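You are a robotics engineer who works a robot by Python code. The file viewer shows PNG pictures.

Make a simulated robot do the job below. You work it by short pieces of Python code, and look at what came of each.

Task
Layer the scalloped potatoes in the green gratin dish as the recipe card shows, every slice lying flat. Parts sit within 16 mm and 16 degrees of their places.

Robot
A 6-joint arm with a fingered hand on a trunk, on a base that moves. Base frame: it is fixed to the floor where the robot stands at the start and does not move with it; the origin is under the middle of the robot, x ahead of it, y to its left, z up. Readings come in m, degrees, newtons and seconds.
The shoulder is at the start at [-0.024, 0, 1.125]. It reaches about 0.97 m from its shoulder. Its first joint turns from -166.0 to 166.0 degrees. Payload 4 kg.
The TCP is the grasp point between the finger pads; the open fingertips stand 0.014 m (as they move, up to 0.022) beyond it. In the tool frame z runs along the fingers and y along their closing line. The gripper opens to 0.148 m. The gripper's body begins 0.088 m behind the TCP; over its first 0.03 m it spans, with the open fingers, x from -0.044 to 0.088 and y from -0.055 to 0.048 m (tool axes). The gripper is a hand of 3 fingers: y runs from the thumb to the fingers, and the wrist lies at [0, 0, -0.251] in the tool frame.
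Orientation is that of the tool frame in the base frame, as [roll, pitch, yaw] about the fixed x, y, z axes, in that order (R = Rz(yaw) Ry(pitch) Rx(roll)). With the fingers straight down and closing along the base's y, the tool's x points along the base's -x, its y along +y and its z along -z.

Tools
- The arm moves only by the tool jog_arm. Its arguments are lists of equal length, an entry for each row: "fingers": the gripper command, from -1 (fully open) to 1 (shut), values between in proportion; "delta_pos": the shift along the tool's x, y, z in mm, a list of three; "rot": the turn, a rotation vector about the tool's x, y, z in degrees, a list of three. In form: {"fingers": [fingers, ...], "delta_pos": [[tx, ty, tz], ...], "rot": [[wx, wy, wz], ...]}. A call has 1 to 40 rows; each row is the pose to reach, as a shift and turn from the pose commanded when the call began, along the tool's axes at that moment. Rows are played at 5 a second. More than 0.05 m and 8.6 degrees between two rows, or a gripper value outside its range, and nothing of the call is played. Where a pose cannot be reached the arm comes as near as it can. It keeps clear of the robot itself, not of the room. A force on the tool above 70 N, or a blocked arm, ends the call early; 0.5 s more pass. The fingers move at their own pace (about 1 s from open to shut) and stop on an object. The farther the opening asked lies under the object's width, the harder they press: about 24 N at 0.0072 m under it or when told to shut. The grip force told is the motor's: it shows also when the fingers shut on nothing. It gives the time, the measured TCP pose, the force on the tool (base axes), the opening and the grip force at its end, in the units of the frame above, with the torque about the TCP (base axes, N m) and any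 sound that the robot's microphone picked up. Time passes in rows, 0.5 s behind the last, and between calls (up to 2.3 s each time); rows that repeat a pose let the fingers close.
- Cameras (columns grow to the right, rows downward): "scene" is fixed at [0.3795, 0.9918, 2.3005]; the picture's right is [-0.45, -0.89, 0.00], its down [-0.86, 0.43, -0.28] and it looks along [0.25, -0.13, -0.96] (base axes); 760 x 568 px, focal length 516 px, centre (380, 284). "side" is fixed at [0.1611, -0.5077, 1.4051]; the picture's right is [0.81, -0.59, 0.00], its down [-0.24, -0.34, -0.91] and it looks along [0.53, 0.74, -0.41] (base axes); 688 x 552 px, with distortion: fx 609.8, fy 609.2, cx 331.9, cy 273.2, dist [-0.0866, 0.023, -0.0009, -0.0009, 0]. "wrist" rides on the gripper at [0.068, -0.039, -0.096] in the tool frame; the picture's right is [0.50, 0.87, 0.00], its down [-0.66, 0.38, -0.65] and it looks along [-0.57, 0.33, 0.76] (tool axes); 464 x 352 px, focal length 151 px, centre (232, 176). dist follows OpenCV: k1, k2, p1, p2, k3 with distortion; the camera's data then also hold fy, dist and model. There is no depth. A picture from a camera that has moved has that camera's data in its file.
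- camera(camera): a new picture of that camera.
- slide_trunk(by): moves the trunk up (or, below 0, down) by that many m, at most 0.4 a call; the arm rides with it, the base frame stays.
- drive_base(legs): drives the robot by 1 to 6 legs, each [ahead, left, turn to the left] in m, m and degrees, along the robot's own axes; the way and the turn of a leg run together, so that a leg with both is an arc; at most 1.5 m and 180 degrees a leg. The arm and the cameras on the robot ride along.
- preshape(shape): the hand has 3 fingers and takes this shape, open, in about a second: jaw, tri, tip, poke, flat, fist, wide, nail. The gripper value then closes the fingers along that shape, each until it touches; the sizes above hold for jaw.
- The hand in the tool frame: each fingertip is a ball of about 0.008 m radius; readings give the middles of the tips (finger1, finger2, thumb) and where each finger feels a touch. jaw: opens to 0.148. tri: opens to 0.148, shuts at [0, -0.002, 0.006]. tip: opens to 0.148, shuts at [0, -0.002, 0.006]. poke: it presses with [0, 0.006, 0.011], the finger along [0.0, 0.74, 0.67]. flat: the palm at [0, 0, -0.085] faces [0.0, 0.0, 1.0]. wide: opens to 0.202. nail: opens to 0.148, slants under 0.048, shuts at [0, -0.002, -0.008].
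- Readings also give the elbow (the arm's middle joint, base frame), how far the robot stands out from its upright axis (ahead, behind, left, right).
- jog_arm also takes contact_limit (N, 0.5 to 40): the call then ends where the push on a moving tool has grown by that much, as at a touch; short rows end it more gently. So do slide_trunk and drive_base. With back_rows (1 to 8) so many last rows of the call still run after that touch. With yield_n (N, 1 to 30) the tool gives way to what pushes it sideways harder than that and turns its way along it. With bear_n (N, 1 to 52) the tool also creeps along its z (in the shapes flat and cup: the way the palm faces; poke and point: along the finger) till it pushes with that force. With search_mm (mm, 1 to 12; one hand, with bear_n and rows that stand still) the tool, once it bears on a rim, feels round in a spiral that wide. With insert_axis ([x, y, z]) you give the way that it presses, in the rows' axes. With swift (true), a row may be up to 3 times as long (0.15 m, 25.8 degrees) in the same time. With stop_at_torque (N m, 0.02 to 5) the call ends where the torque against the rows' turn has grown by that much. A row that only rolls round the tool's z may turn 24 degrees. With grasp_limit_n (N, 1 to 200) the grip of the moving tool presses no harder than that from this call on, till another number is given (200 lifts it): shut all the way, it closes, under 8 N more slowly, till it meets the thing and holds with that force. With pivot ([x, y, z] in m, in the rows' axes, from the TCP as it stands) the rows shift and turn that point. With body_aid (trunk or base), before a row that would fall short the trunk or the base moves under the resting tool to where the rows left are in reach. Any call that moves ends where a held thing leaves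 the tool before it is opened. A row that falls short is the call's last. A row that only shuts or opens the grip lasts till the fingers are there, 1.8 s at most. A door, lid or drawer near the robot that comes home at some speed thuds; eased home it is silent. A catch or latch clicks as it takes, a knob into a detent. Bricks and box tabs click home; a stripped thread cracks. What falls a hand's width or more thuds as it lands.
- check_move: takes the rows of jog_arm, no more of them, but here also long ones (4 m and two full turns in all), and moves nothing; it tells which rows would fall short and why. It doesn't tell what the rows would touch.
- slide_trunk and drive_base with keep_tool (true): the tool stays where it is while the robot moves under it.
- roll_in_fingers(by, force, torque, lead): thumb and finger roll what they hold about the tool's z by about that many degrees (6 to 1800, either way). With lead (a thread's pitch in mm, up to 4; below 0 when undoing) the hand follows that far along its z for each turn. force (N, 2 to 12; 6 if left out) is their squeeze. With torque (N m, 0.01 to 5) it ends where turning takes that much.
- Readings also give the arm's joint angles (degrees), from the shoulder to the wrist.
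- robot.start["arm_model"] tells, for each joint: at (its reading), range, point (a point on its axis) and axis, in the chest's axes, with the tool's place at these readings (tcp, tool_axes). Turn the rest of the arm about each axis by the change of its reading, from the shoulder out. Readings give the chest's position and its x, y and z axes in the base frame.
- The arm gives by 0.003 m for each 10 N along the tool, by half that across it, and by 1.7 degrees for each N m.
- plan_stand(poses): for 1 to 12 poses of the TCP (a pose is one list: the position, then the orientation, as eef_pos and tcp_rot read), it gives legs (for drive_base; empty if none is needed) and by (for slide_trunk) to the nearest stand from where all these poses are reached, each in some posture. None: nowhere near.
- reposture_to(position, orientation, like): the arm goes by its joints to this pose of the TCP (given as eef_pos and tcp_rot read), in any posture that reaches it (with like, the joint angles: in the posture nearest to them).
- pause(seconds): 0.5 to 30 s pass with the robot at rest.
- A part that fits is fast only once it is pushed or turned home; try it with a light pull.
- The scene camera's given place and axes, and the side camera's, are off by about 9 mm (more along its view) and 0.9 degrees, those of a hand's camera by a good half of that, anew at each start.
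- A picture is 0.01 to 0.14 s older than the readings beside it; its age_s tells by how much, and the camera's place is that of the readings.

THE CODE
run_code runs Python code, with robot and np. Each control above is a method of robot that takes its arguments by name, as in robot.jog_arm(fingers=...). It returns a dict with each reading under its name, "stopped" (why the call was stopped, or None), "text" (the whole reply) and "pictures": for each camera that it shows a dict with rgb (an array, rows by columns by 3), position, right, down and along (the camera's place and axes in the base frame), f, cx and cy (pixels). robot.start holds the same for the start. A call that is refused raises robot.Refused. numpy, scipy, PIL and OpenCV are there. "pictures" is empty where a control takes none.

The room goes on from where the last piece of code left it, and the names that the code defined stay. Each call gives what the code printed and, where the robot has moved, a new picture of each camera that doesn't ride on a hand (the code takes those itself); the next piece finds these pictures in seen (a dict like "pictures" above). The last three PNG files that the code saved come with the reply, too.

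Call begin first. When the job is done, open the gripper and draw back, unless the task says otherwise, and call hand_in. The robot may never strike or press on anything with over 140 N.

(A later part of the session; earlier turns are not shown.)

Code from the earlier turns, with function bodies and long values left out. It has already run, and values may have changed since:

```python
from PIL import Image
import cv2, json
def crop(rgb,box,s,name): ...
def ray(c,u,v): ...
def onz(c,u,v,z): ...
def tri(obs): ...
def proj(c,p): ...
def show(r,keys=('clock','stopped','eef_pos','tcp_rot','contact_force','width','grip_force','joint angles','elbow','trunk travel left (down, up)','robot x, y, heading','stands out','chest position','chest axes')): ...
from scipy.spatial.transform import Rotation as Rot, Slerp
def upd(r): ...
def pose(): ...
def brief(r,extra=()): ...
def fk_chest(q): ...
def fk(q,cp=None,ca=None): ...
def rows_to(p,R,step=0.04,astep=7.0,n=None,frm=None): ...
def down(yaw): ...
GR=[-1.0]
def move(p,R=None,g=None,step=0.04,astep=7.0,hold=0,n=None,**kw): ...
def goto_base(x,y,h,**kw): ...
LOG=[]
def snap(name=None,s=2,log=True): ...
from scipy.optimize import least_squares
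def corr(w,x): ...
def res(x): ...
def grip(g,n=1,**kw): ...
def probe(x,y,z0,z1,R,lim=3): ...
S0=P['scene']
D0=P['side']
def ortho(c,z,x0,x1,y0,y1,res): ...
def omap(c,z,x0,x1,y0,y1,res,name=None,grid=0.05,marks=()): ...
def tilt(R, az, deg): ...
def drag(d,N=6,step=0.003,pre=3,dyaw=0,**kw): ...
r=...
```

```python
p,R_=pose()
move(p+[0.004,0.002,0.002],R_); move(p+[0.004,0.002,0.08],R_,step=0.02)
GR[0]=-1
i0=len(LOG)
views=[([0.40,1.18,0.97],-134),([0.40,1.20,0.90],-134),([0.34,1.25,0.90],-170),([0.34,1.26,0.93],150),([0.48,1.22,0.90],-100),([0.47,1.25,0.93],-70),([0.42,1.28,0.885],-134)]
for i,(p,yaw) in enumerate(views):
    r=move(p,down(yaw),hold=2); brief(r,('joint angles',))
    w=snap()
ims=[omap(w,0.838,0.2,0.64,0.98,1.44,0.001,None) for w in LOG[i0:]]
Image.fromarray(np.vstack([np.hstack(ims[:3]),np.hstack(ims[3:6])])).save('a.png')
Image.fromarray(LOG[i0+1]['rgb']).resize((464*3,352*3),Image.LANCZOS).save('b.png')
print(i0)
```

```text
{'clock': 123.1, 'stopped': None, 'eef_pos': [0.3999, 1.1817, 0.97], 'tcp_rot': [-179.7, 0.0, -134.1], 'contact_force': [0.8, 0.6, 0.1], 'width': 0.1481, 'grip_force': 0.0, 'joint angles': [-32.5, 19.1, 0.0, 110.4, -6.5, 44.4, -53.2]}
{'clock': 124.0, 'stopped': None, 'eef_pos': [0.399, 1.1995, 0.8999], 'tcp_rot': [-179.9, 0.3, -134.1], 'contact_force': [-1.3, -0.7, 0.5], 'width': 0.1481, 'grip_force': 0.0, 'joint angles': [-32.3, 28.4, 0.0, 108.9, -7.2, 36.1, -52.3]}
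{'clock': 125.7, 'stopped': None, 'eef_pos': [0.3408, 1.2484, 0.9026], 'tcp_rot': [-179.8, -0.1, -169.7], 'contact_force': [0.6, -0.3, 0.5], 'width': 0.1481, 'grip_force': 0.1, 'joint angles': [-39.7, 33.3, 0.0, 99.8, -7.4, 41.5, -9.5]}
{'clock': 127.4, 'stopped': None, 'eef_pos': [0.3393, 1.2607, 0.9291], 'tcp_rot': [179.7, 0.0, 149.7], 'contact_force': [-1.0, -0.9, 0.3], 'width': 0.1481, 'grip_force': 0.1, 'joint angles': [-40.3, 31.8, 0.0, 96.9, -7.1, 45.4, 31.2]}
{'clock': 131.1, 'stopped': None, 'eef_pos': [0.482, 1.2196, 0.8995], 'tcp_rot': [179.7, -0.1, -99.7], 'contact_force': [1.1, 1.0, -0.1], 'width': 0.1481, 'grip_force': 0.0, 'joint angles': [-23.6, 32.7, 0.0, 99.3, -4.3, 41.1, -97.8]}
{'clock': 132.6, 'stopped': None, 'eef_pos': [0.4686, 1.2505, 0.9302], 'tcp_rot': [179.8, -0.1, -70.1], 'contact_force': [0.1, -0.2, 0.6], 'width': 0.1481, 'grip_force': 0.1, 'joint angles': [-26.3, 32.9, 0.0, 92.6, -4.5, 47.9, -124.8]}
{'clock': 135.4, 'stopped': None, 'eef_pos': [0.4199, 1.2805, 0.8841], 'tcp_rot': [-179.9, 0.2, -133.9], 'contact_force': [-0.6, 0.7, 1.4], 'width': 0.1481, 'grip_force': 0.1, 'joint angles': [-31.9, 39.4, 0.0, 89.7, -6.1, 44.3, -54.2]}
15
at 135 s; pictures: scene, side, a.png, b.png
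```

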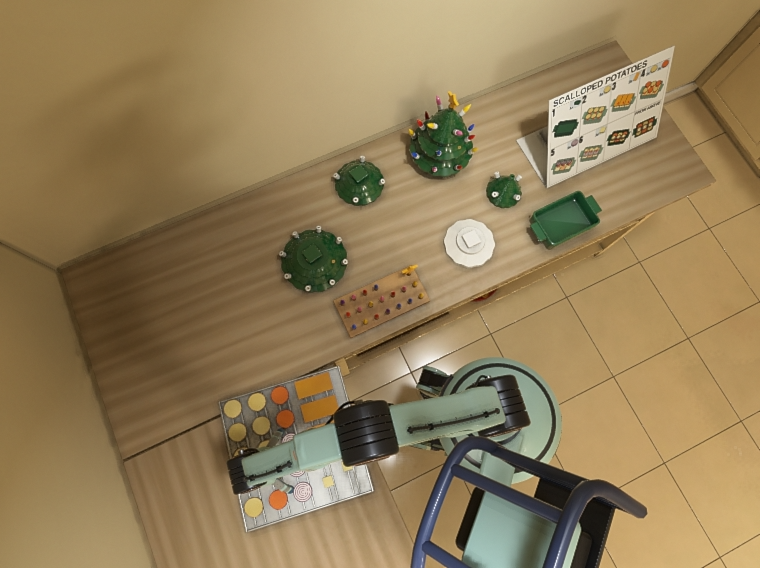

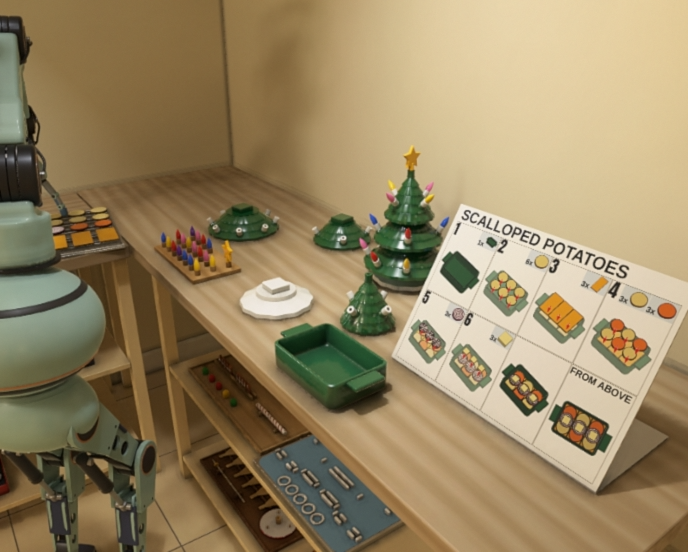

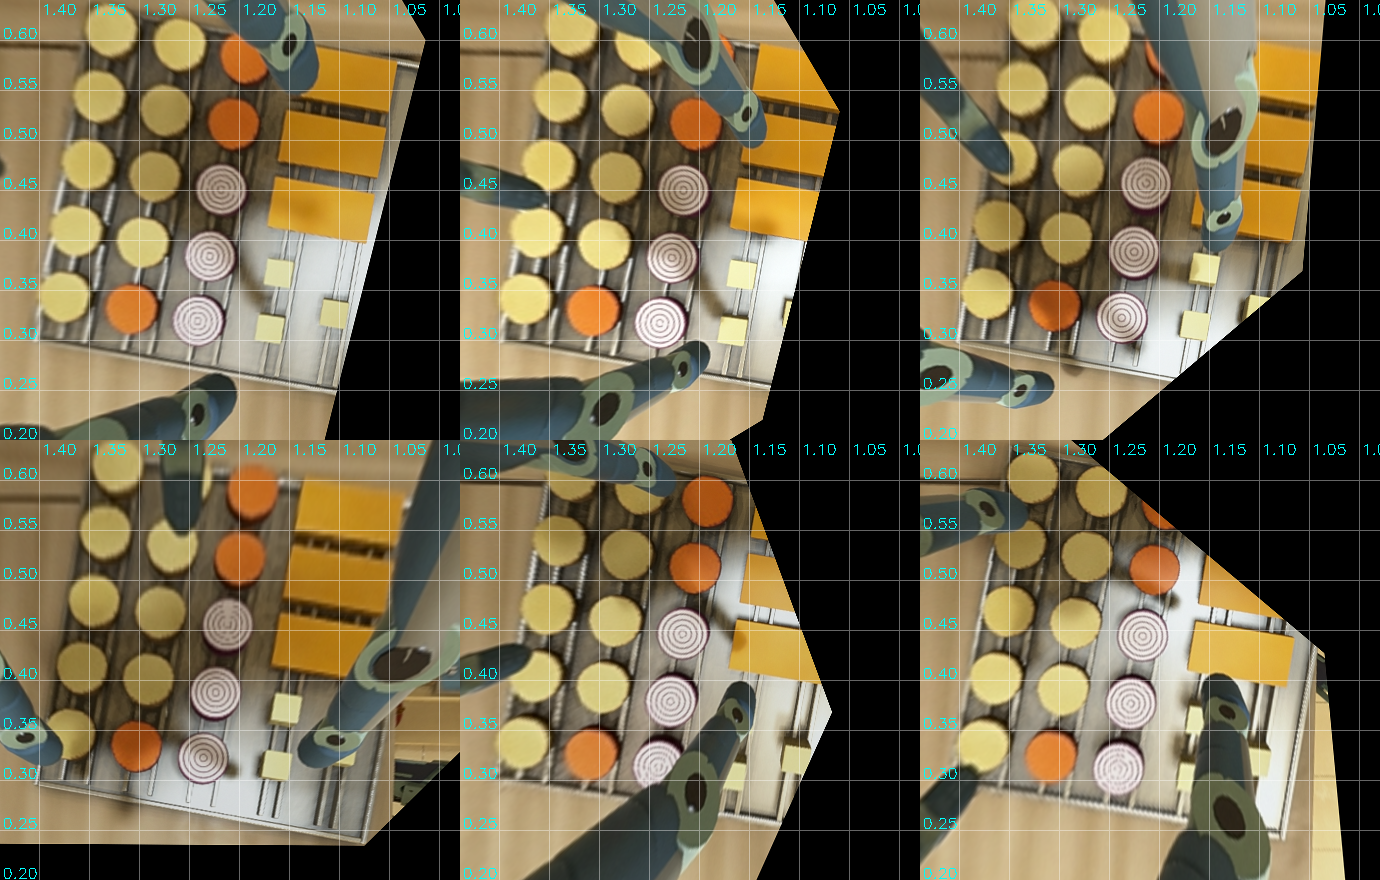

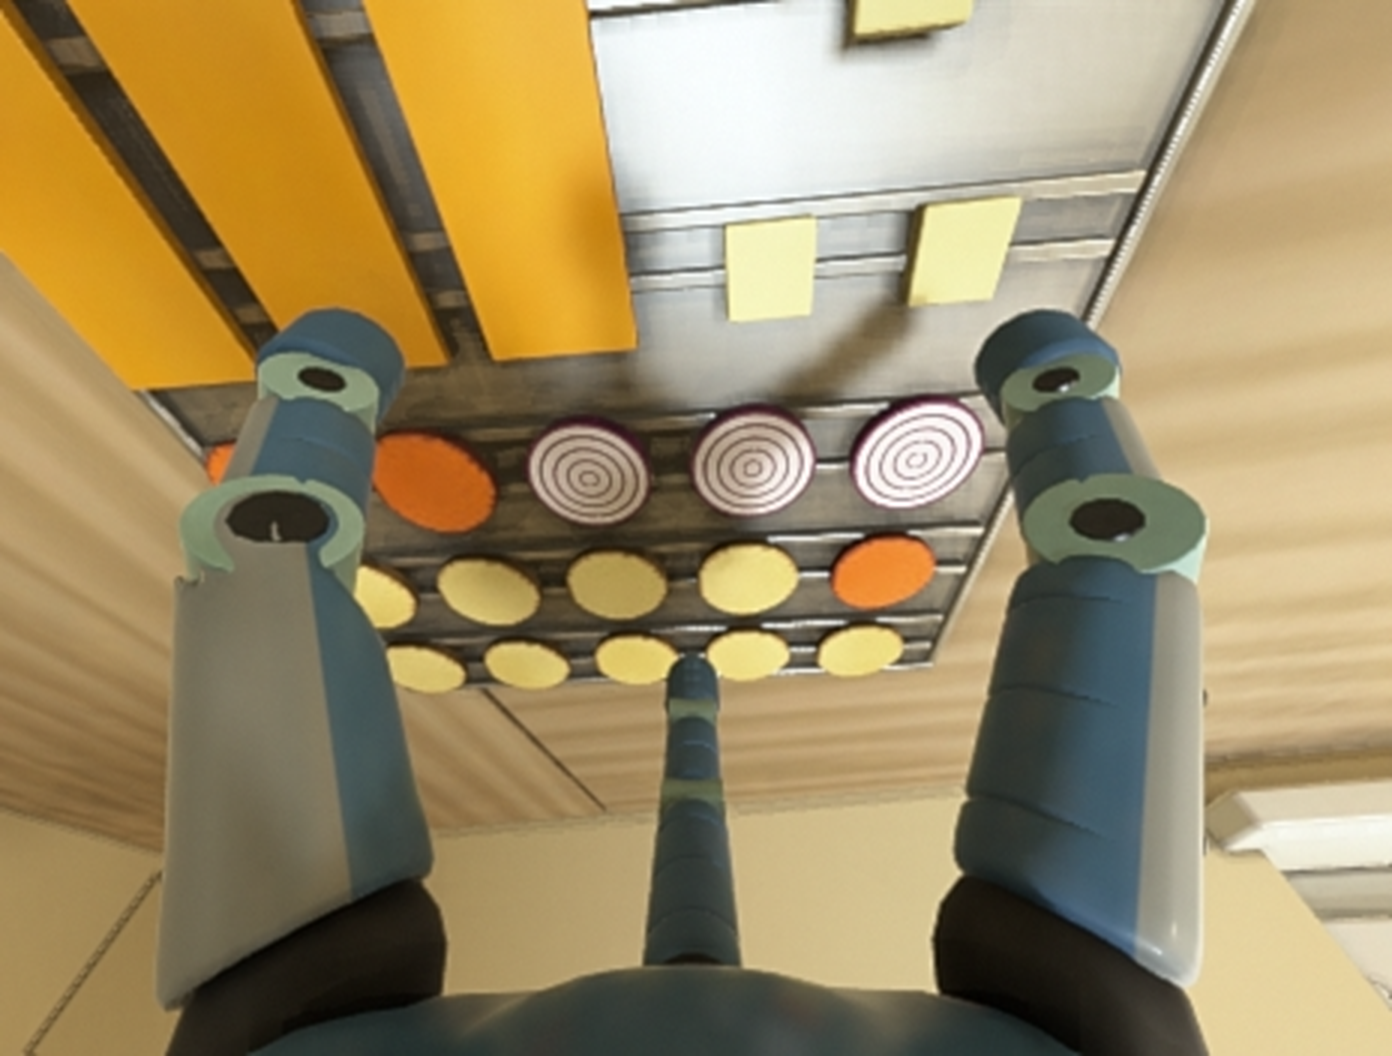

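```python
def sample(c,pp):
    uv=(proj(c,pp)-0.5).astype(np.float32)
    ok=(uv[...,0]>1)&(uv[...,0]<c['rgb'].shape[1]-2)&(uv[...,1]>1)&(uv[...,1]<c['rgb'].shape[0]-2)&(((pp-c['position'])@c['along'])>0.01)
    return cv2.remap(np.asarray(c['rgb']).astype(np.float32),uv[...,0],uv[...,1],cv2.INTER_CUBIC),ok
from scipy.ndimage import gaussian_filter1d
def feat(im,kind):
    R_,G_,B_=im[...,0],im[...,1],im[...,2]
    if kind=='p': return (R_+G_)/2-0.6*B_
    if kind=='s': return R_-0.7*B_-0.2*G_
    if kind=='o': return G_
def fit_disk(c,z,xy,kind,r0=0.025,win=0.008,it=3):
    xy=np.array(xy[:2],float); th=np.arange(72)*np.pi/36; r=r0
    for k in range(it):
        rs=np.arange(r-win,r+win,0.0002)
        pp=np.stack([xy[0]+np.outer(np.cos(th),rs),xy[1]+np.outer(np.sin(th),rs),np.full((72,len(rs)),z)],-1)
        im,ok=sample(c,pp); f=feat(im,kind)
        g=-gaussian_filter1d(f,3,axis=1,order=1)
        j=g.argmax(1); st=g.max(1)
        blue=(im[:,:3,2].mean(1)>im[:,:3,0].mean(1)*0.95)
        good=ok.all(1)&(st>0.8)&(j>0)&(j<len(rs)-1)&(~blue if kind!='o' else True)
        if good.sum()<20: return None
        E=xy+np.stack([np.cos(th),np.sin(th)],1)*rs[j][:,None]; E=E[good]
        s=least_squares(lambda x:np.r_[np.linalg.norm(E-x[:2],axis=1)-x[2],(x[2]-r0)*0.7],[xy[0],xy[1],r],loss='cauchy',f_scale=0.0005,x_scale=0.001)
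        xy=s.x[:2]; r=s.x[2]; win=max(0.003,win*0.6)
    e=np.abs(s.fun[:-1]); return xy,r,int((e<0.0008).sum())
DISK={'A1':(0.343,1.375,'p'),'A2':(0.409,1.363,'p'),'A3':(0.476,1.352,'p'),'A4':(0.543,1.340,'p'),'A5':(0.608,1.328,'p'),
'S1':(0.331,1.308,'s'),'B2':(0.397,1.297,'p'),'B3':(0.464,1.285,'p'),'B4':(0.530,1.273,'p'),'B5':(0.595,1.260,'p'),
'O1':(0.319,1.242,'o'),'O2':(0.384,1.230,'o'),'O3':(0.451,1.218,'o'),'S2':(0.516,1.206,'s'),'S3':(0.582,1.194,'s')}
OBS=[]
for i in range(i0,len(LOG)):
    for k,(x,y,kind) in DISK.items():
        f=fit_disk(LOG[i],0.838,(x,y),kind,0.0235 if kind=='o' else 0.025,0.010)
        if f and f[2]>=52: OBS.append((i,k,proj(LOG[i],np.r_[f[0],0.838]),f[1])); 
print(len(OBS),[(i,sum(o[0]==i for o in OBS)) for i in range(i0,len(LOG))])
def bundle(OBS,zprior=None):
    ks=sorted({o[1] for o in OBS}); vs=sorted({o[0] for o in OBS})
    def cams(x):
        return {v:corr(LOG[v],x[:6]+x[6+6*j:12+6*j]) for j,v in enumerate(vs)}
    nv=6+6*len(vs)
    def res(x):
        C=cams(x); X=x[nv:nv+2*len(ks)].reshape(-1,2); zz=dict(p=x[-3],s=x[-3],o=x[-2])
        out=[(proj(C[i],np.r_[X[ks.index(k)],zz[DISK[k][2]]])-uv)/0.25 for i,k,uv,r in OBS]
        pv=x[6:nv].reshape(-1,6)/np.array([.0007]*3+[.0025]*3)
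        return np.r_[np.ravel(out),pv.ravel(),x[:3]/0.004,x[3:6]/0.008,x[-1]]
    x0=np.r_[np.zeros(nv),np.ravel([DISK[k][:2] for k in ks]),0.838,0.838,0]
    s=least_squares(res,x0,loss='soft_l1',x_scale=0.001)
    cov=np.linalg.inv(s.jac.T@s.jac)
    return s,ks,vs,nv,np.sqrt(np.diag(cov))
s,ks,vs,nv,sd=bundle(OBS)
print(s.x[:3],np.degrees(s.x[3:6]),sd[:3],np.degrees(sd[3:6]),'z',s.x[-3:-1],sd[-3:-1],'rms',np.sqrt(np.mean(s.fun[:2*len(OBS)]**2))*0.25)
print(s.x[6:nv].reshape(-1,6)*[1000,1000,1000,57,57,57])
for k,p in zip(ks,s.x[nv:nv+2*len(ks)].reshape(-1,2)): print(k,p,np.mean([o[3] for o in OBS if o[1]==k]))
```

```text
73 [(15, 13), (16, 10), (17, 10), (18, 9), (19, 10), (20, 11), (21, 10)]
[-0.0005  0.0009  0.0011] [0.3556 0.4055 0.093 ] [0.0013 0.003  0.0033] [0.12   0.2787 0.3212] z [0.8442 0.8445] [0.0045 0.0045] rms 0.05156457447604145
[[-0.0342 -0.0141 -0.1437  0.0139 -0.0269  0.0061]
 [-0.4234  1.9487  0.4858 -0.0455 -0.0488  0.0575]
 [ 0.7849 -0.0683 -0.1507 -0.0176  0.0655 -0.0053]
 [-0.3701 -0.0669 -0.4546  0.029  -0.0215 -0.0263]
 [ 0.3645  0.8288  0.1668 -0.0527  0.0267 -0.0226]
 [ 0.4611 -0.6698 -0.3863  0.1037 -0.0013  0.0583]
 [-0.7822 -0.8226  0.6589  0.0115  0.0404 -0.0548]]
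A1 [0.3427 1.3671] 0.025394257204283236
A2 [0.4066 1.3551] 0.025359074115587216
A3 [0.4707 1.3435] 0.025421130997630124
A4 [0.536  1.3326] 0.02561929938431267
A5 [0.5988 1.3207] 0.025343167126313987
B2 [0.3957 1.291 ] 0.025378012137388047
B3 [0.4594 1.2796] 0.025344281191278514
B4 [0.5233 1.2684] 0.025534936442000323
B5 [0.5861 1.2549] 0.02545618602043751
O1 [0.3196 1.238 ] 0.024231833598290647
O2 [0.3824 1.2263] 0.02432701593434968
O3 [0.4471 1.2151] 0.024424032223185795
S1 [0.3311 1.3025] 0.02503998076074756
S2 [0.5106 1.2034] 0.02509844217772521
S3 [0.5744 1.1917] 0.02518183203950812
at 135 s; pictures: none, as the robot has not moved
```

```python
i1=len(LOG)
views=[([0.42,1.24,0.92],tilt(down(-134),76,-25)),([0.42,1.24,0.93],tilt(down(-134),76,25)),([0.42,1.24,0.93],tilt(down(-134),-14,25)),([0.42,1.24,0.93],tilt(down(-134),166,25)),([0.42,1.20,0.95],tilt(down(-134),76,-15))]
for i,(p,R_) in enumerate(views):
    dp,rt=rows_to(p,R_); t=robot.check_move(fingers=[-1]*len(dp),delta_pos=dp,rot=rt)['text']
    if not t.startswith('every row'): print(i,t); continue
    r=move(p,R_,hold=2,astep=5); brief(r,('joint angles',))
    w=snap()
move([0.42,1.22,0.95],down(-134))
for i in range(i1,len(LOG)):
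    for k,(x,y,kind) in DISK.items():
        f=fit_disk(LOG[i],0.840,(x,y),kind,0.0235 if kind=='o' else 0.025,0.010)
        if f and f[2]>=52: OBS.append((i,k,proj(LOG[i],np.r_[f[0],0.840]),f[1])); 
print(len(OBS),[(i,sum(o[0]==i for o in OBS)) for i in range(i0,len(LOG))])
s,ks,vs,nv,sd=bundle(OBS)
print(s.x[:3],np.degrees(s.x[3:6]),sd[:3],np.degrees(sd[3:6]),'z',s.x[-3:-1],sd[-3:-1],'rms',np.sqrt(np.mean(s.fun[:2*len(OBS)]**2))*0.25)
print(s.x[6:nv].reshape(-1,6)*[1000,1000,1000,57,57,57])
for k,p in zip(ks,s.x[nv:nv+2*len(ks)].reshape(-1,2)): print(k,p,np.mean([o[3] for o in OBS if o[1]==k]))
```

```text
{'clock': 137.0, 'stopped': None, 'eef_pos': [0.421, 1.2399, 0.9195], 'tcp_rot': [-167.1, -21.3, -136.6], 'contact_force': [0.2, 0.6, -0.4], 'width': 0.1481, 'grip_force': 0.0, 'joint angles': [-30.7, 47.1, 0.0, 71.0, -3.3, 80.0, -57.3]}
{'clock': 139.6, 'stopped': None, 'eef_pos': [0.4184, 1.2401, 0.9307], 'tcp_rot': [166.9, 21.4, -136.6], 'contact_force': [0.1, -0.4, 0.3], 'width': 0.1481, 'grip_force': 0.0, 'joint angles': [-31.3, 21.4, 0.0, 121.1, -33.9, 7.2, -27.1]}
{'clock': 141.8, 'stopped': None, 'eef_pos': [0.4203, 1.2385, 0.9301], 'tcp_rot': [-158.0, 11.9, -131.5], 'contact_force': [-0.8, 0.3, 0.6], 'width': 0.1481, 'grip_force': 0.0, 'joint angles': [-42.4, 34.7, 0.0, 96.3, -36.7, 55.3, -23.4]}
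{'clock': 144.2, 'stopped': None, 'eef_pos': [0.4212, 1.2415, 0.9305], 'tcp_rot': [158.1, -11.8, -131.5], 'contact_force': [0.3, -0.5, -0.1], 'width': 0.1481, 'grip_force': 0.1, 'joint angles': [-19.5, 33.0, 0.0, 96.5, 28.3, 51.4, -90.5]}
{'clock': 145.9, 'stopped': None, 'eef_pos': [0.4195, 1.2004, 0.9499], 'tcp_rot': [-172.2, -13.1, -135.1], 'contact_force': [0.8, 0.8, -0.1], 'width': 0.1481, 'grip_force': 0.0, 'joint angles': [-30.3, 32.4, 0.0, 91.7, -4.3, 64.4, -57.1]}
130 [(15, 13), (16, 10), (17, 10), (18, 9), (19, 10), (20, 11), (21, 10), (22, 11), (23, 11), (24, 11), (25, 11), (26, 13)]
[-0.0002 -0.0017  0.0032] [0.3817 0.3751 0.1114] [0.0008 0.0009 0.0015] [0.0977 0.1629 0.1753] z [0.8399 0.8403] [0.0013 0.0012] rms 0.05548371682762241
[[-0.0762 -0.0836 -0.2661  0.013  -0.0322  0.0109]
 [-0.5163  1.6569  0.5918 -0.0552 -0.0485  0.067 ]
 [ 0.6751 -0.1893 -0.086   0.0048  0.0819 -0.0029]
 [-0.5972 -0.1183 -0.4619  0.0433 -0.0403 -0.0389]
 [ 0.1984  0.5499  0.2883 -0.0659  0.0147 -0.0115]
 [ 0.3993 -0.6529 -0.3014  0.1033 -0.0084  0.055 ]
 [-0.9225 -0.9284  1.0284 -0.0062  0.0414 -0.0527]
 [ 0.641  -0.2331 -0.2413  0.0342  0.1028 -0.001 ]
 [ 0.7094 -0.2013 -0.2698  0.0073  0.0369 -0.058 ]
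 [-0.4634 -0.5239 -0.0416  0.0391 -0.0526 -0.028 ]
 [ 0.3139  0.8263 -0.0697 -0.0273  0.0218 -0.0013]
 [-0.4836  1.1253  0.4312 -0.0513 -0.0717  0.0842]]
A1 [0.3424 1.3674] 0.025173967300031942
A2 [0.4065 1.3554] 0.025168853391910734
A3 [0.4709 1.3437] 0.025300929757295258
A4 [0.5365 1.3327] 0.02537127190578986
A5 [0.5997 1.3208] 0.025205430305208304
B2 [0.3955 1.2911] 0.025160849160710607
B3 [0.4594 1.2796] 0.025166747061553394
B4 [0.5236 1.2683] 0.02535760542510705
B5 [0.5868 1.2547] 0.025358054413623113
O1 [0.3191 1.2377] 0.024024935459060422
O2 [0.3822 1.226 ] 0.024066321118766287
O3 [0.4471 1.2147] 0.02419006986952728
S1 [0.3308 1.3027] 0.02477574871614373
S2 [0.5109 1.2029] 0.02495069419882083
S3 [0.5749 1.1912] 0.025041339306775882
at 147 s; pictures: scene, side
```

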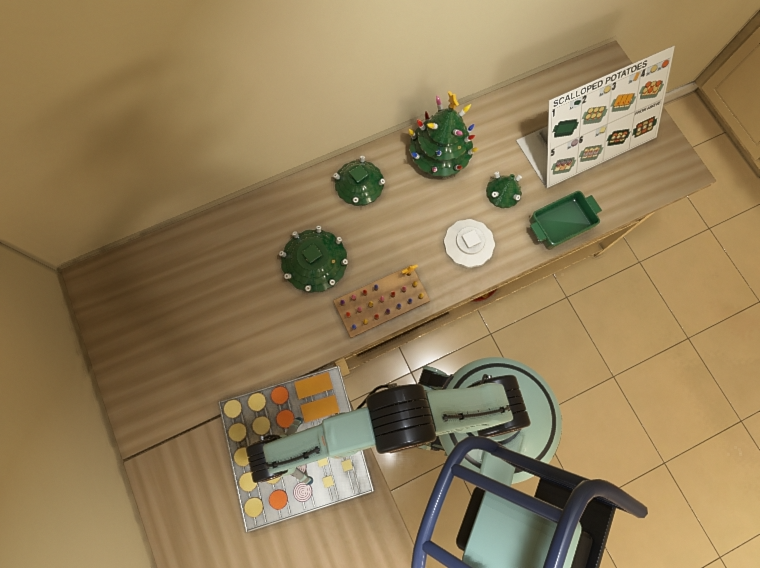

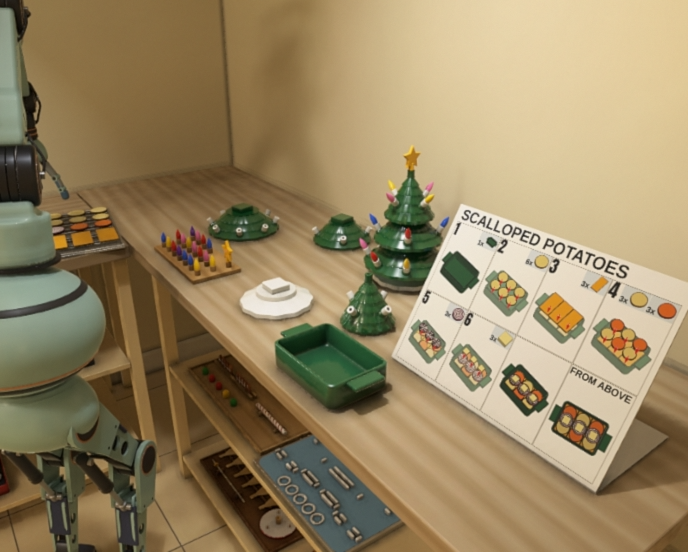

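```python
WC=s.x[:6].copy()
for k,p in zip(ks,s.x[nv:nv+2*len(ks)].reshape(-1,2)): DISK[k]=(p[0],p[1],DISK[k][2])
def csnap(name=None,s=2):
    w=snap(name,s); return corr(w,WC)
def path(wps,step=0.04,astep=7.0,g=None,hold=0,**kw):
    # wps: list of (p,R); rows relative to the present pose, sent in calls of <=40 rows
    if g is None: g=GR[0]
    GR[0]=g
    pa,Ra=pose(); seq=[]
    for p,R in wps:
        p=np.asarray(p,float); w=(Ra.inv()*R).as_rotvec(degrees=True)
        n=max(1,int(np.ceil(max(np.linalg.norm(p-pa)/step,np.linalg.norm(w)/astep))))
        seq+=[(pa+(p-pa)*(i+1)/n,Ra*Rot.from_rotvec(w*(i+1)/n,degrees=True)) for i in range(n)]
        pa,Ra=p,R
    seq+=[seq[-1]]*hold
    while seq:
        p0,R0=pose(); k=0
        while k<min(40,len(seq)) and (R0.inv()*seq[k][1]).magnitude()<np.radians(165): k+=1
        part,seq=seq[:k],seq[k:]
        r=upd(robot.jog_arm(fingers=[g]*len(part),delta_pos=[(R0.inv().apply(p-p0)*1000).tolist() for p,R in part],rot=[(R0.inv()*R).as_rotvec(degrees=True).tolist() for p,R in part],**kw))
        if r['stopped']: print('STOPPED:',r['stopped']); break
    return r
path([([0.60,1.05,1.0],down(-150)),([0.68,0.8,1.0],down(170))])
r=goto_base(0.315,0.715,46); show(r)
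r=path([([0.68,0.55,1.0],down(130)),([0.655,0.22,0.98],down(90))],hold=2); show(r)
j0=len(LOG)
c=csnap('a.png',3)
```

```text
{'clock': 151.5, 'stopped': None, 'eef_pos': [0.6831, 0.765, 1.0009], 'tcp_rot': [180.0, 0.0, 170.3], 'contact_force': [-0.7, -0.2, 0.1], 'width': 0.1481, 'grip_force': 0.0, 'joint angles': [37.1, 7.8, 0.0, 122.6, 6.8, 43.7, -76.3], 'elbow': [0.4197, 0.7435, 1.4784], 'trunk travel left (down, up)': [-0.273, 0.044], 'robot x, y, heading': [0.314, 0.7108, 45.8], 'stands out': [0.38, 0.28, 0.342, 0.287], 'chest position': [0.2763, 0.6728, 1.1259], 'chest axes': [[0.6909, 0.7103, -0.1345], [-0.7168, 0.6972, 0.0002], [0.0939, 0.0963, 0.9909]]}
{'clock': 155.1, 'stopped': None, 'eef_pos': [0.6562, 0.2215, 0.9806], 'tcp_rot': [180.0, 0.2, 89.9], 'contact_force': [0.7, 0.2, 0.9], 'width': 0.1481, 'grip_force': 0.0, 'joint angles': [100.0, 42.8, 0.0, 79.7, 8.9, 59.1, -58.8], 'elbow': [0.4877, 0.4873, 1.3767], 'trunk travel left (down, up)': [-0.273, 0.044], 'robot x, y, heading': [0.314, 0.7108, 45.8], 'stands out': [0.26, 0.279, 0.342, 0.675], 'chest position': [0.2773, 0.673, 1.1265], 'chest axes': [[0.6909, 0.7102, -0.135], [-0.7168, 0.6973, -0.0002], [0.094, 0.0969, 0.9908]]}
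at 155 s; pictures: scene, side, a.png
```

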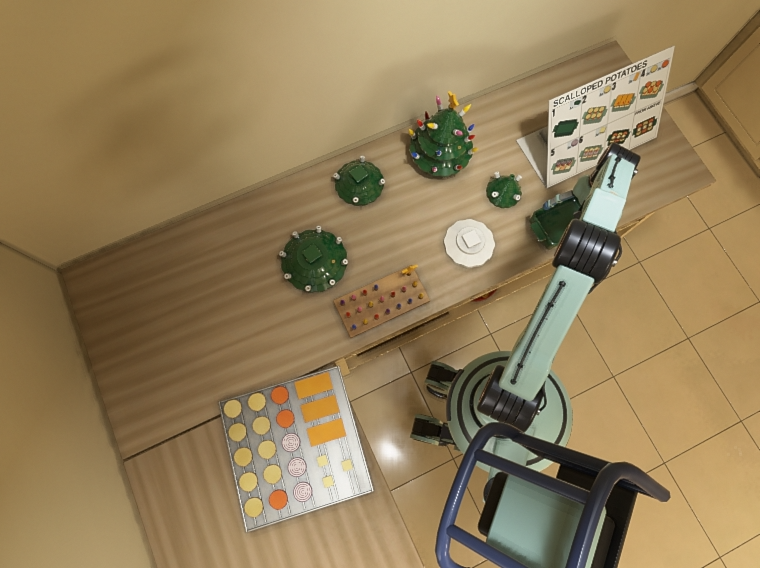

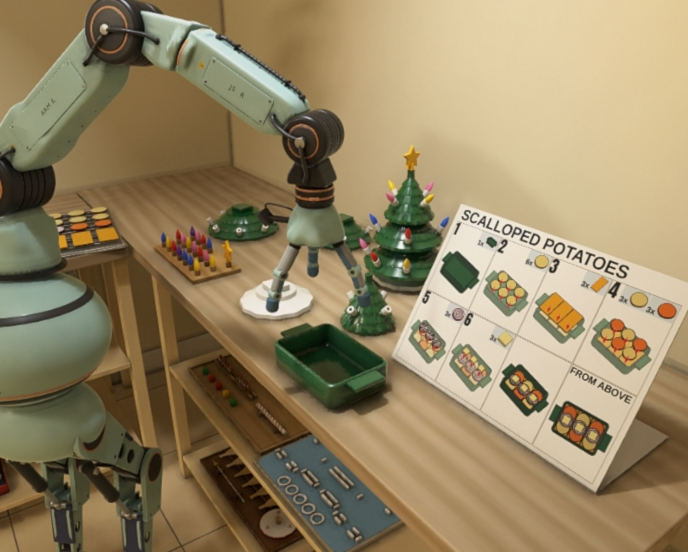

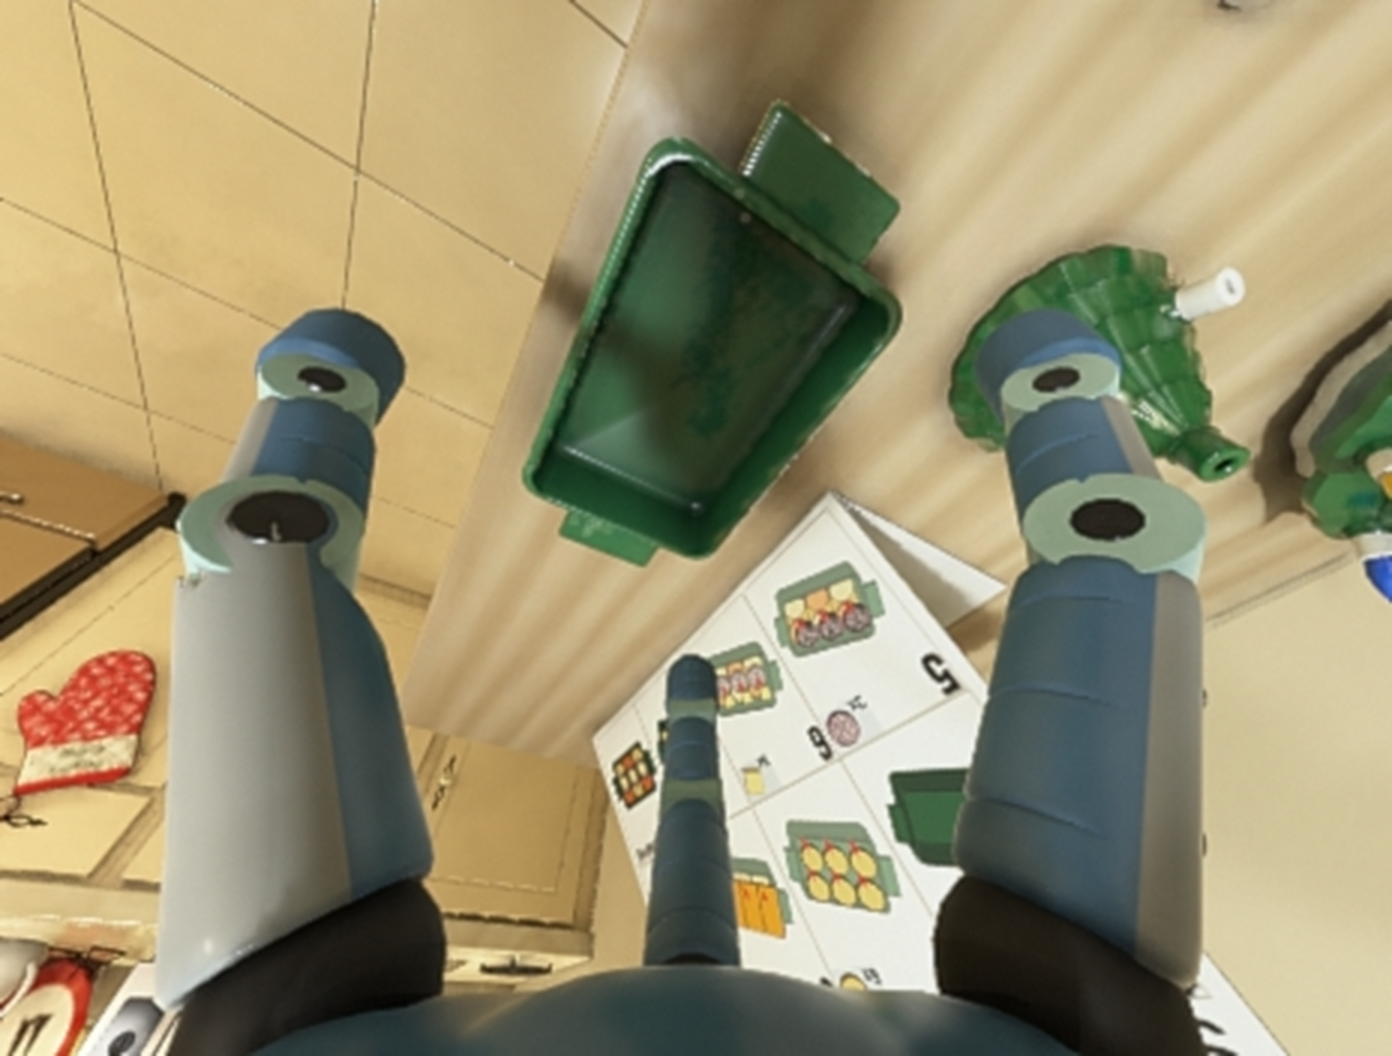

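```python
views=[([0.66,0.20,0.94],60),([0.66,0.21,0.94],150),([0.66,0.20,0.95],0)]
for p,yaw in views:
    r=move(p,down(yaw),hold=2); brief(r,('joint angles',)); csnap()
ims=[omap(corr(w,WC),0.868,0.56,0.78,0.06,0.34,0.0004,None,grid=0.02) for w in LOG[j0:]]
Image.fromarray(np.vstack([np.hstack(ims[:2]),np.hstack(ims[2:4])])).save('a.png')
# card from the side camera
src=np.array([[461,204],[392,357],[596,493]],float)
und=lambda uv: cv2.undistortPoints(np.array([uv],float),np.array([[D0['f'],0,D0['cx']],[0,D0['fy'],D0['cy']],[0,0,1]]),D0['dist'])[0]
BL=tri([(S0,547,187.5),(D0,392,357)])[0];BR=tri([(S0,657,138),(D0,596,493)])[0];TL=tri([(S0,549,100),(D0,461,204)])[0]
nrm=np.cross(BR-BL,TL-BL);nrm/=np.linalg.norm(nrm)
ex=(BR-BL)/np.linalg.norm(BR-BL);ey=np.cross(nrm,ex)
acc=np.mean([robot.camera(camera='side')['pictures']['side']['rgb'] for k in range(4)],0).astype(np.uint8)
cc=dict(D0);cc['rgb']=acc
U,V=np.meshgrid(np.arange(-0.02,0.44,0.0003),np.arange(0.32,-0.02,-0.0003))
im,ok=sample(cc,BL+U[...,None]*ex+V[...,None]*ey)
Image.fromarray(np.clip(im,0,255).astype(np.uint8)).save('b.png')
```

```text
{'clock': 156.6, 'stopped': None, 'eef_pos': [0.659, 0.1974, 0.9404], 'tcp_rot': [-179.6, -0.1, 59.9], 'contact_force': [-1.2, -0.8, -0.5], 'width': 0.1481, 'grip_force': 0.1, 'joint angles': [100.4, 49.3, 0.0, 74.8, 8.9, 58.0, -29.5]}
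{'clock': 159.7, 'stopped': None, 'eef_pos': [0.6602, 0.2107, 0.9388], 'tcp_rot': [180.0, 0.3, 150.4], 'contact_force': [-0.8, -0.4, 0.7], 'width': 0.1481, 'grip_force': 0.1, 'joint angles': [99.7, 47.4, 0.0, 78.5, 9.5, 55.6, -119.9]}
{'clock': 164.6, 'stopped': None, 'eef_pos': [0.6592, 0.2003, 0.9495], 'tcp_rot': [-179.9, 0.1, -0.3], 'contact_force': [-0.5, -0.7, 0.5], 'width': 0.1481, 'grip_force': 0.2, 'joint angles': [100.4, 48.1, 0.0, 75.3, 8.8, 58.4, 31.1]}
at 165 s; pictures: scene, side, a.png, b.png
```

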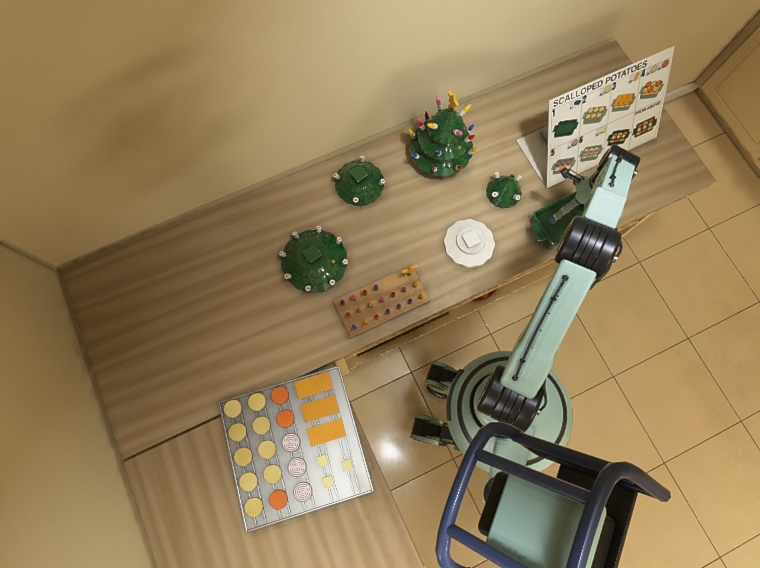

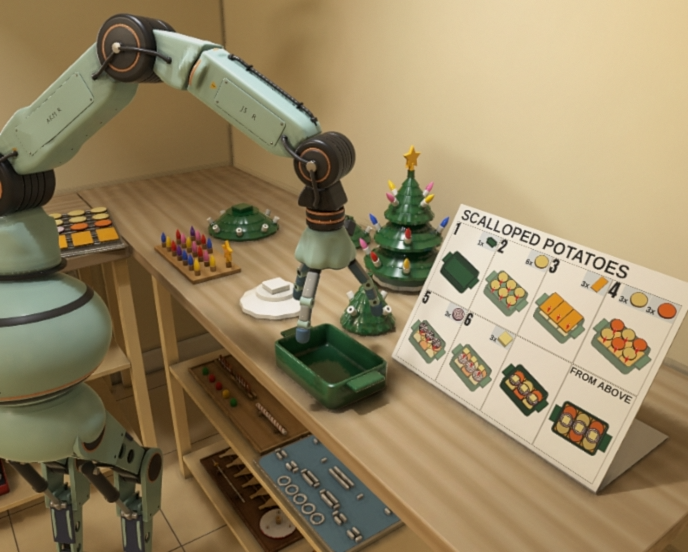

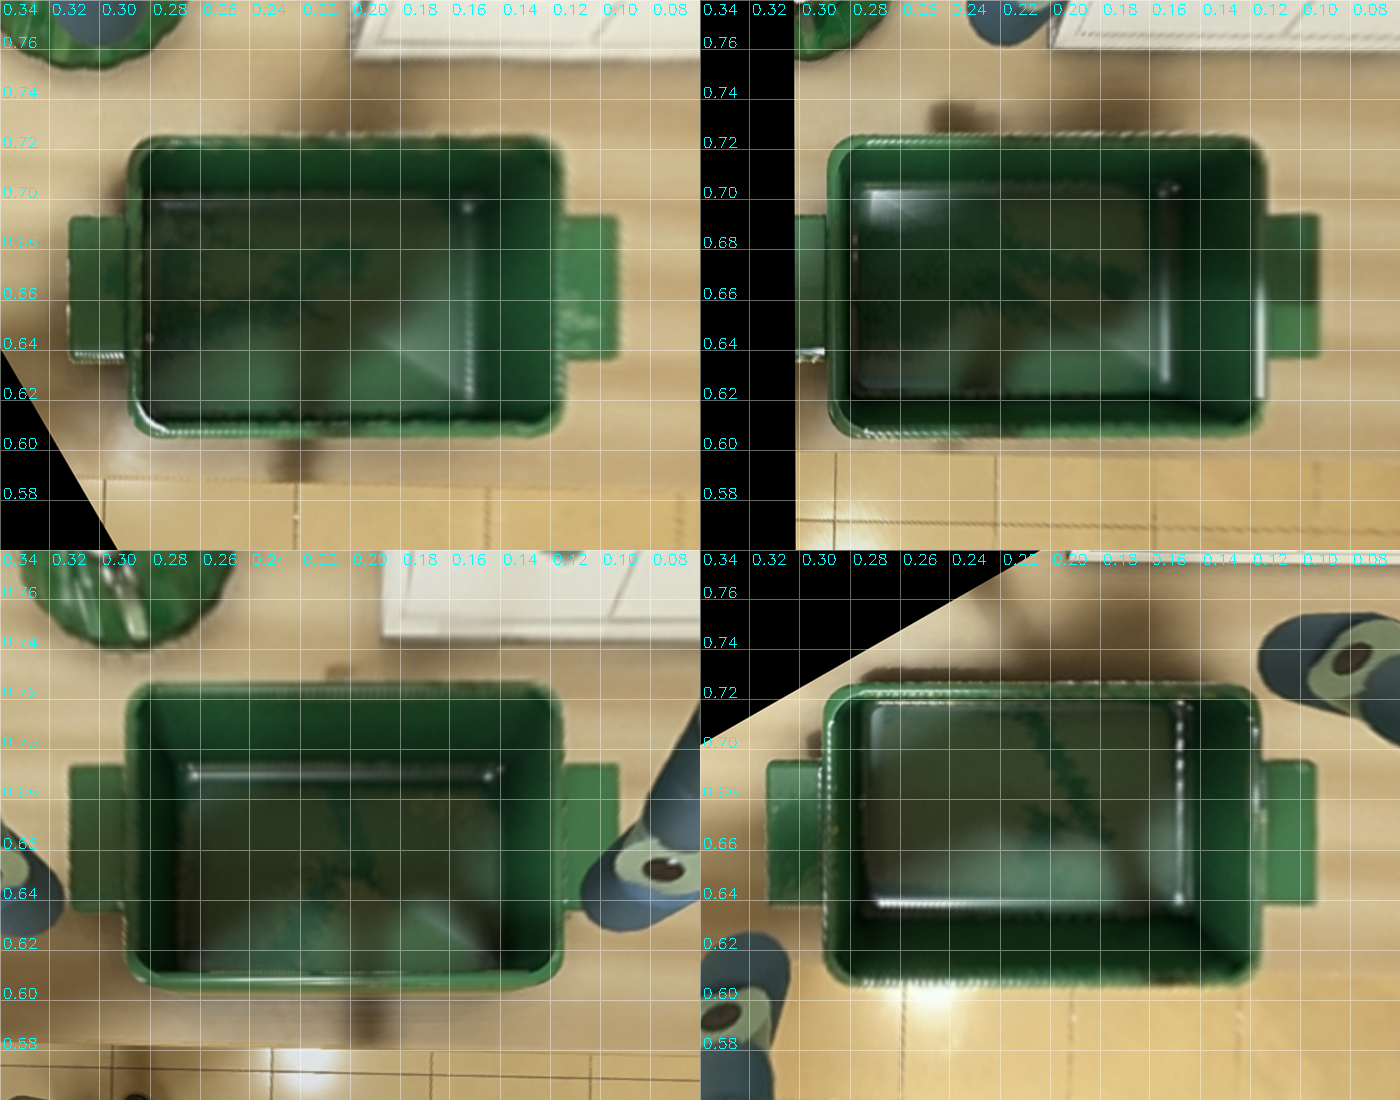

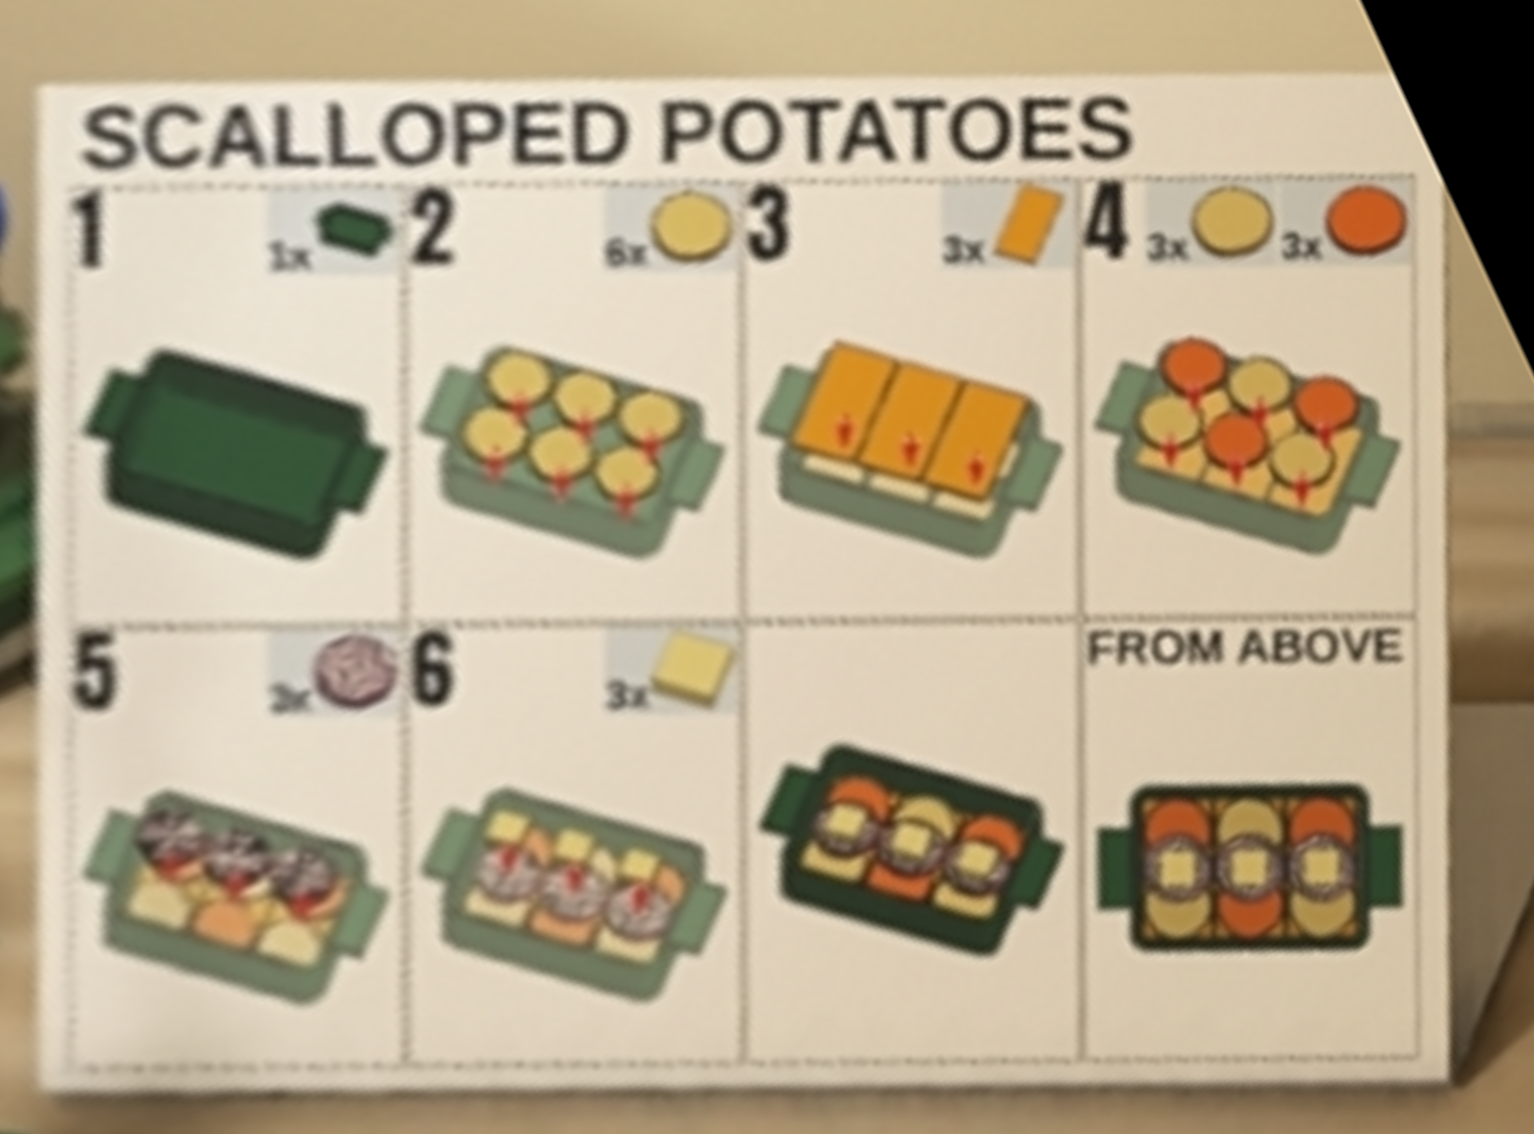

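```python
DC=np.array([0.666,0.202])
r=move([0.50,0.10,1.08],down(58),hold=1); brief(r)
def gw(w): return 1-2*w/0.148
ims=[];ims2=[]
for sh in ('tri','tip','nail'):
    upd(robot.preshape(shape=sh))
    for wd in (0.052,0.026):
        r=grip(gw(wd),8); brief(r,('fingertips',))
        sc=robot.camera(camera='side')['pictures']['side']
        u,v=proj(sc,np.array(r['eef_pos'])+[0,0,0.04])
        ims.append(np.array(Image.fromarray(sc['rgb']).crop((int(u)-80,int(v)-80,int(u)+80,int(v)+80)).resize((480,480),Image.LANCZOS)))
        c=csnap(); ims2.append(c['rgb'])
Image.fromarray(np.vstack([np.hstack(ims[0::2]),np.hstack(ims[1::2])])).save('a.png')
Image.fromarray(np.vstack([np.hstack(ims2[0::2]),np.hstack(ims2[1::2])])).save('b.png')
Image.fromarray(ims2[0]).resize((464*3,352*3),Image.LANCZOS).save('c.png')
```

```text
{'clock': 166.9, 'stopped': None, 'eef_pos': [0.5012, 0.1, 1.081], 'tcp_rot': [180.0, 0.0, 58.1], 'contact_force': [-0.4, 0.0, -0.4], 'width': 0.1481, 'grip_force': 0.1}
{'clock': 171.2, 'stopped': None, 'eef_pos': [0.5014, 0.1, 1.0809], 'tcp_rot': [180.0, 0.1, 58.0], 'contact_force': [0.0, -0.3, 0.5], 'width': 0.0509, 'grip_force': 0.0, 'fingertips': [[0.029, 0.0166, 0.0054], [-0.0286, 0.0164, 0.0069], [0.0004, -0.0349, 0.0056]]}
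{'clock': 173.6, 'stopped': None, 'eef_pos': [0.5014, 0.1, 1.0809], 'tcp_rot': [180.0, 0.1, 58.0], 'contact_force': [-0.3, -0.1, -0.6], 'width': 0.0266, 'grip_force': 0.1, 'fingertips': [[0.018, 0.0111, 0.0059], [-0.018, 0.0108, 0.0065], [0.0004, -0.0214, 0.0058]]}
{'clock': 177.9, 'stopped': None, 'eef_pos': [0.5014, 0.1, 1.0809], 'tcp_rot': [180.0, 0.1, 58.0], 'contact_force': [0.3, 0.8, -0.5], 'width': 0.0507, 'grip_force': 0.0, 'fingertips': [[0.0296, 0.0172, 0.006], [-0.0291, 0.0183, 0.0058], [-0.0003, -0.0341, 0.0064]]}
{'clock': 180.3, 'stopped': None, 'eef_pos': [0.5014, 0.1, 1.0809], 'tcp_rot': [180.0, 0.1, 58.0], 'contact_force': [-0.1, -0.3, 0.4], 'width': 0.0252, 'grip_force': 0.1, 'fingertips': [[0.0184, 0.0101, 0.0065], [-0.0186, 0.0098, 0.0064], [0.0006, -0.021, 0.0062]]}
{'clock': 184.9, 'stopped': None, 'eef_pos': [0.5014, 0.1001, 1.0809], 'tcp_rot': [180.0, 0.1, 58.0], 'contact_force': [0.7, -0.3, 0.6], 'width': 0.0519, 'grip_force': 0.0, 'fingertips': [[0.0297, 0.0165, -0.0056], [-0.0292, 0.0165, -0.0064], [0.0006, -0.0339, -0.007]]}
{'clock': 186.9, 'stopped': None, 'eef_pos': [0.5014, 0.1, 1.0809], 'tcp_rot': [180.0, 0.1, 58.0], 'contact_force': [-0.1, -0.4, -0.7], 'width': 0.0269, 'grip_force': 0.0, 'fingertips': [[0.0173, 0.0096, -0.0082], [-0.0185, 0.011, -0.0075], [0.0, -0.0208, -0.0073]]}
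at 187 s; pictures: scene, side, a.png, b.png, c.png
```

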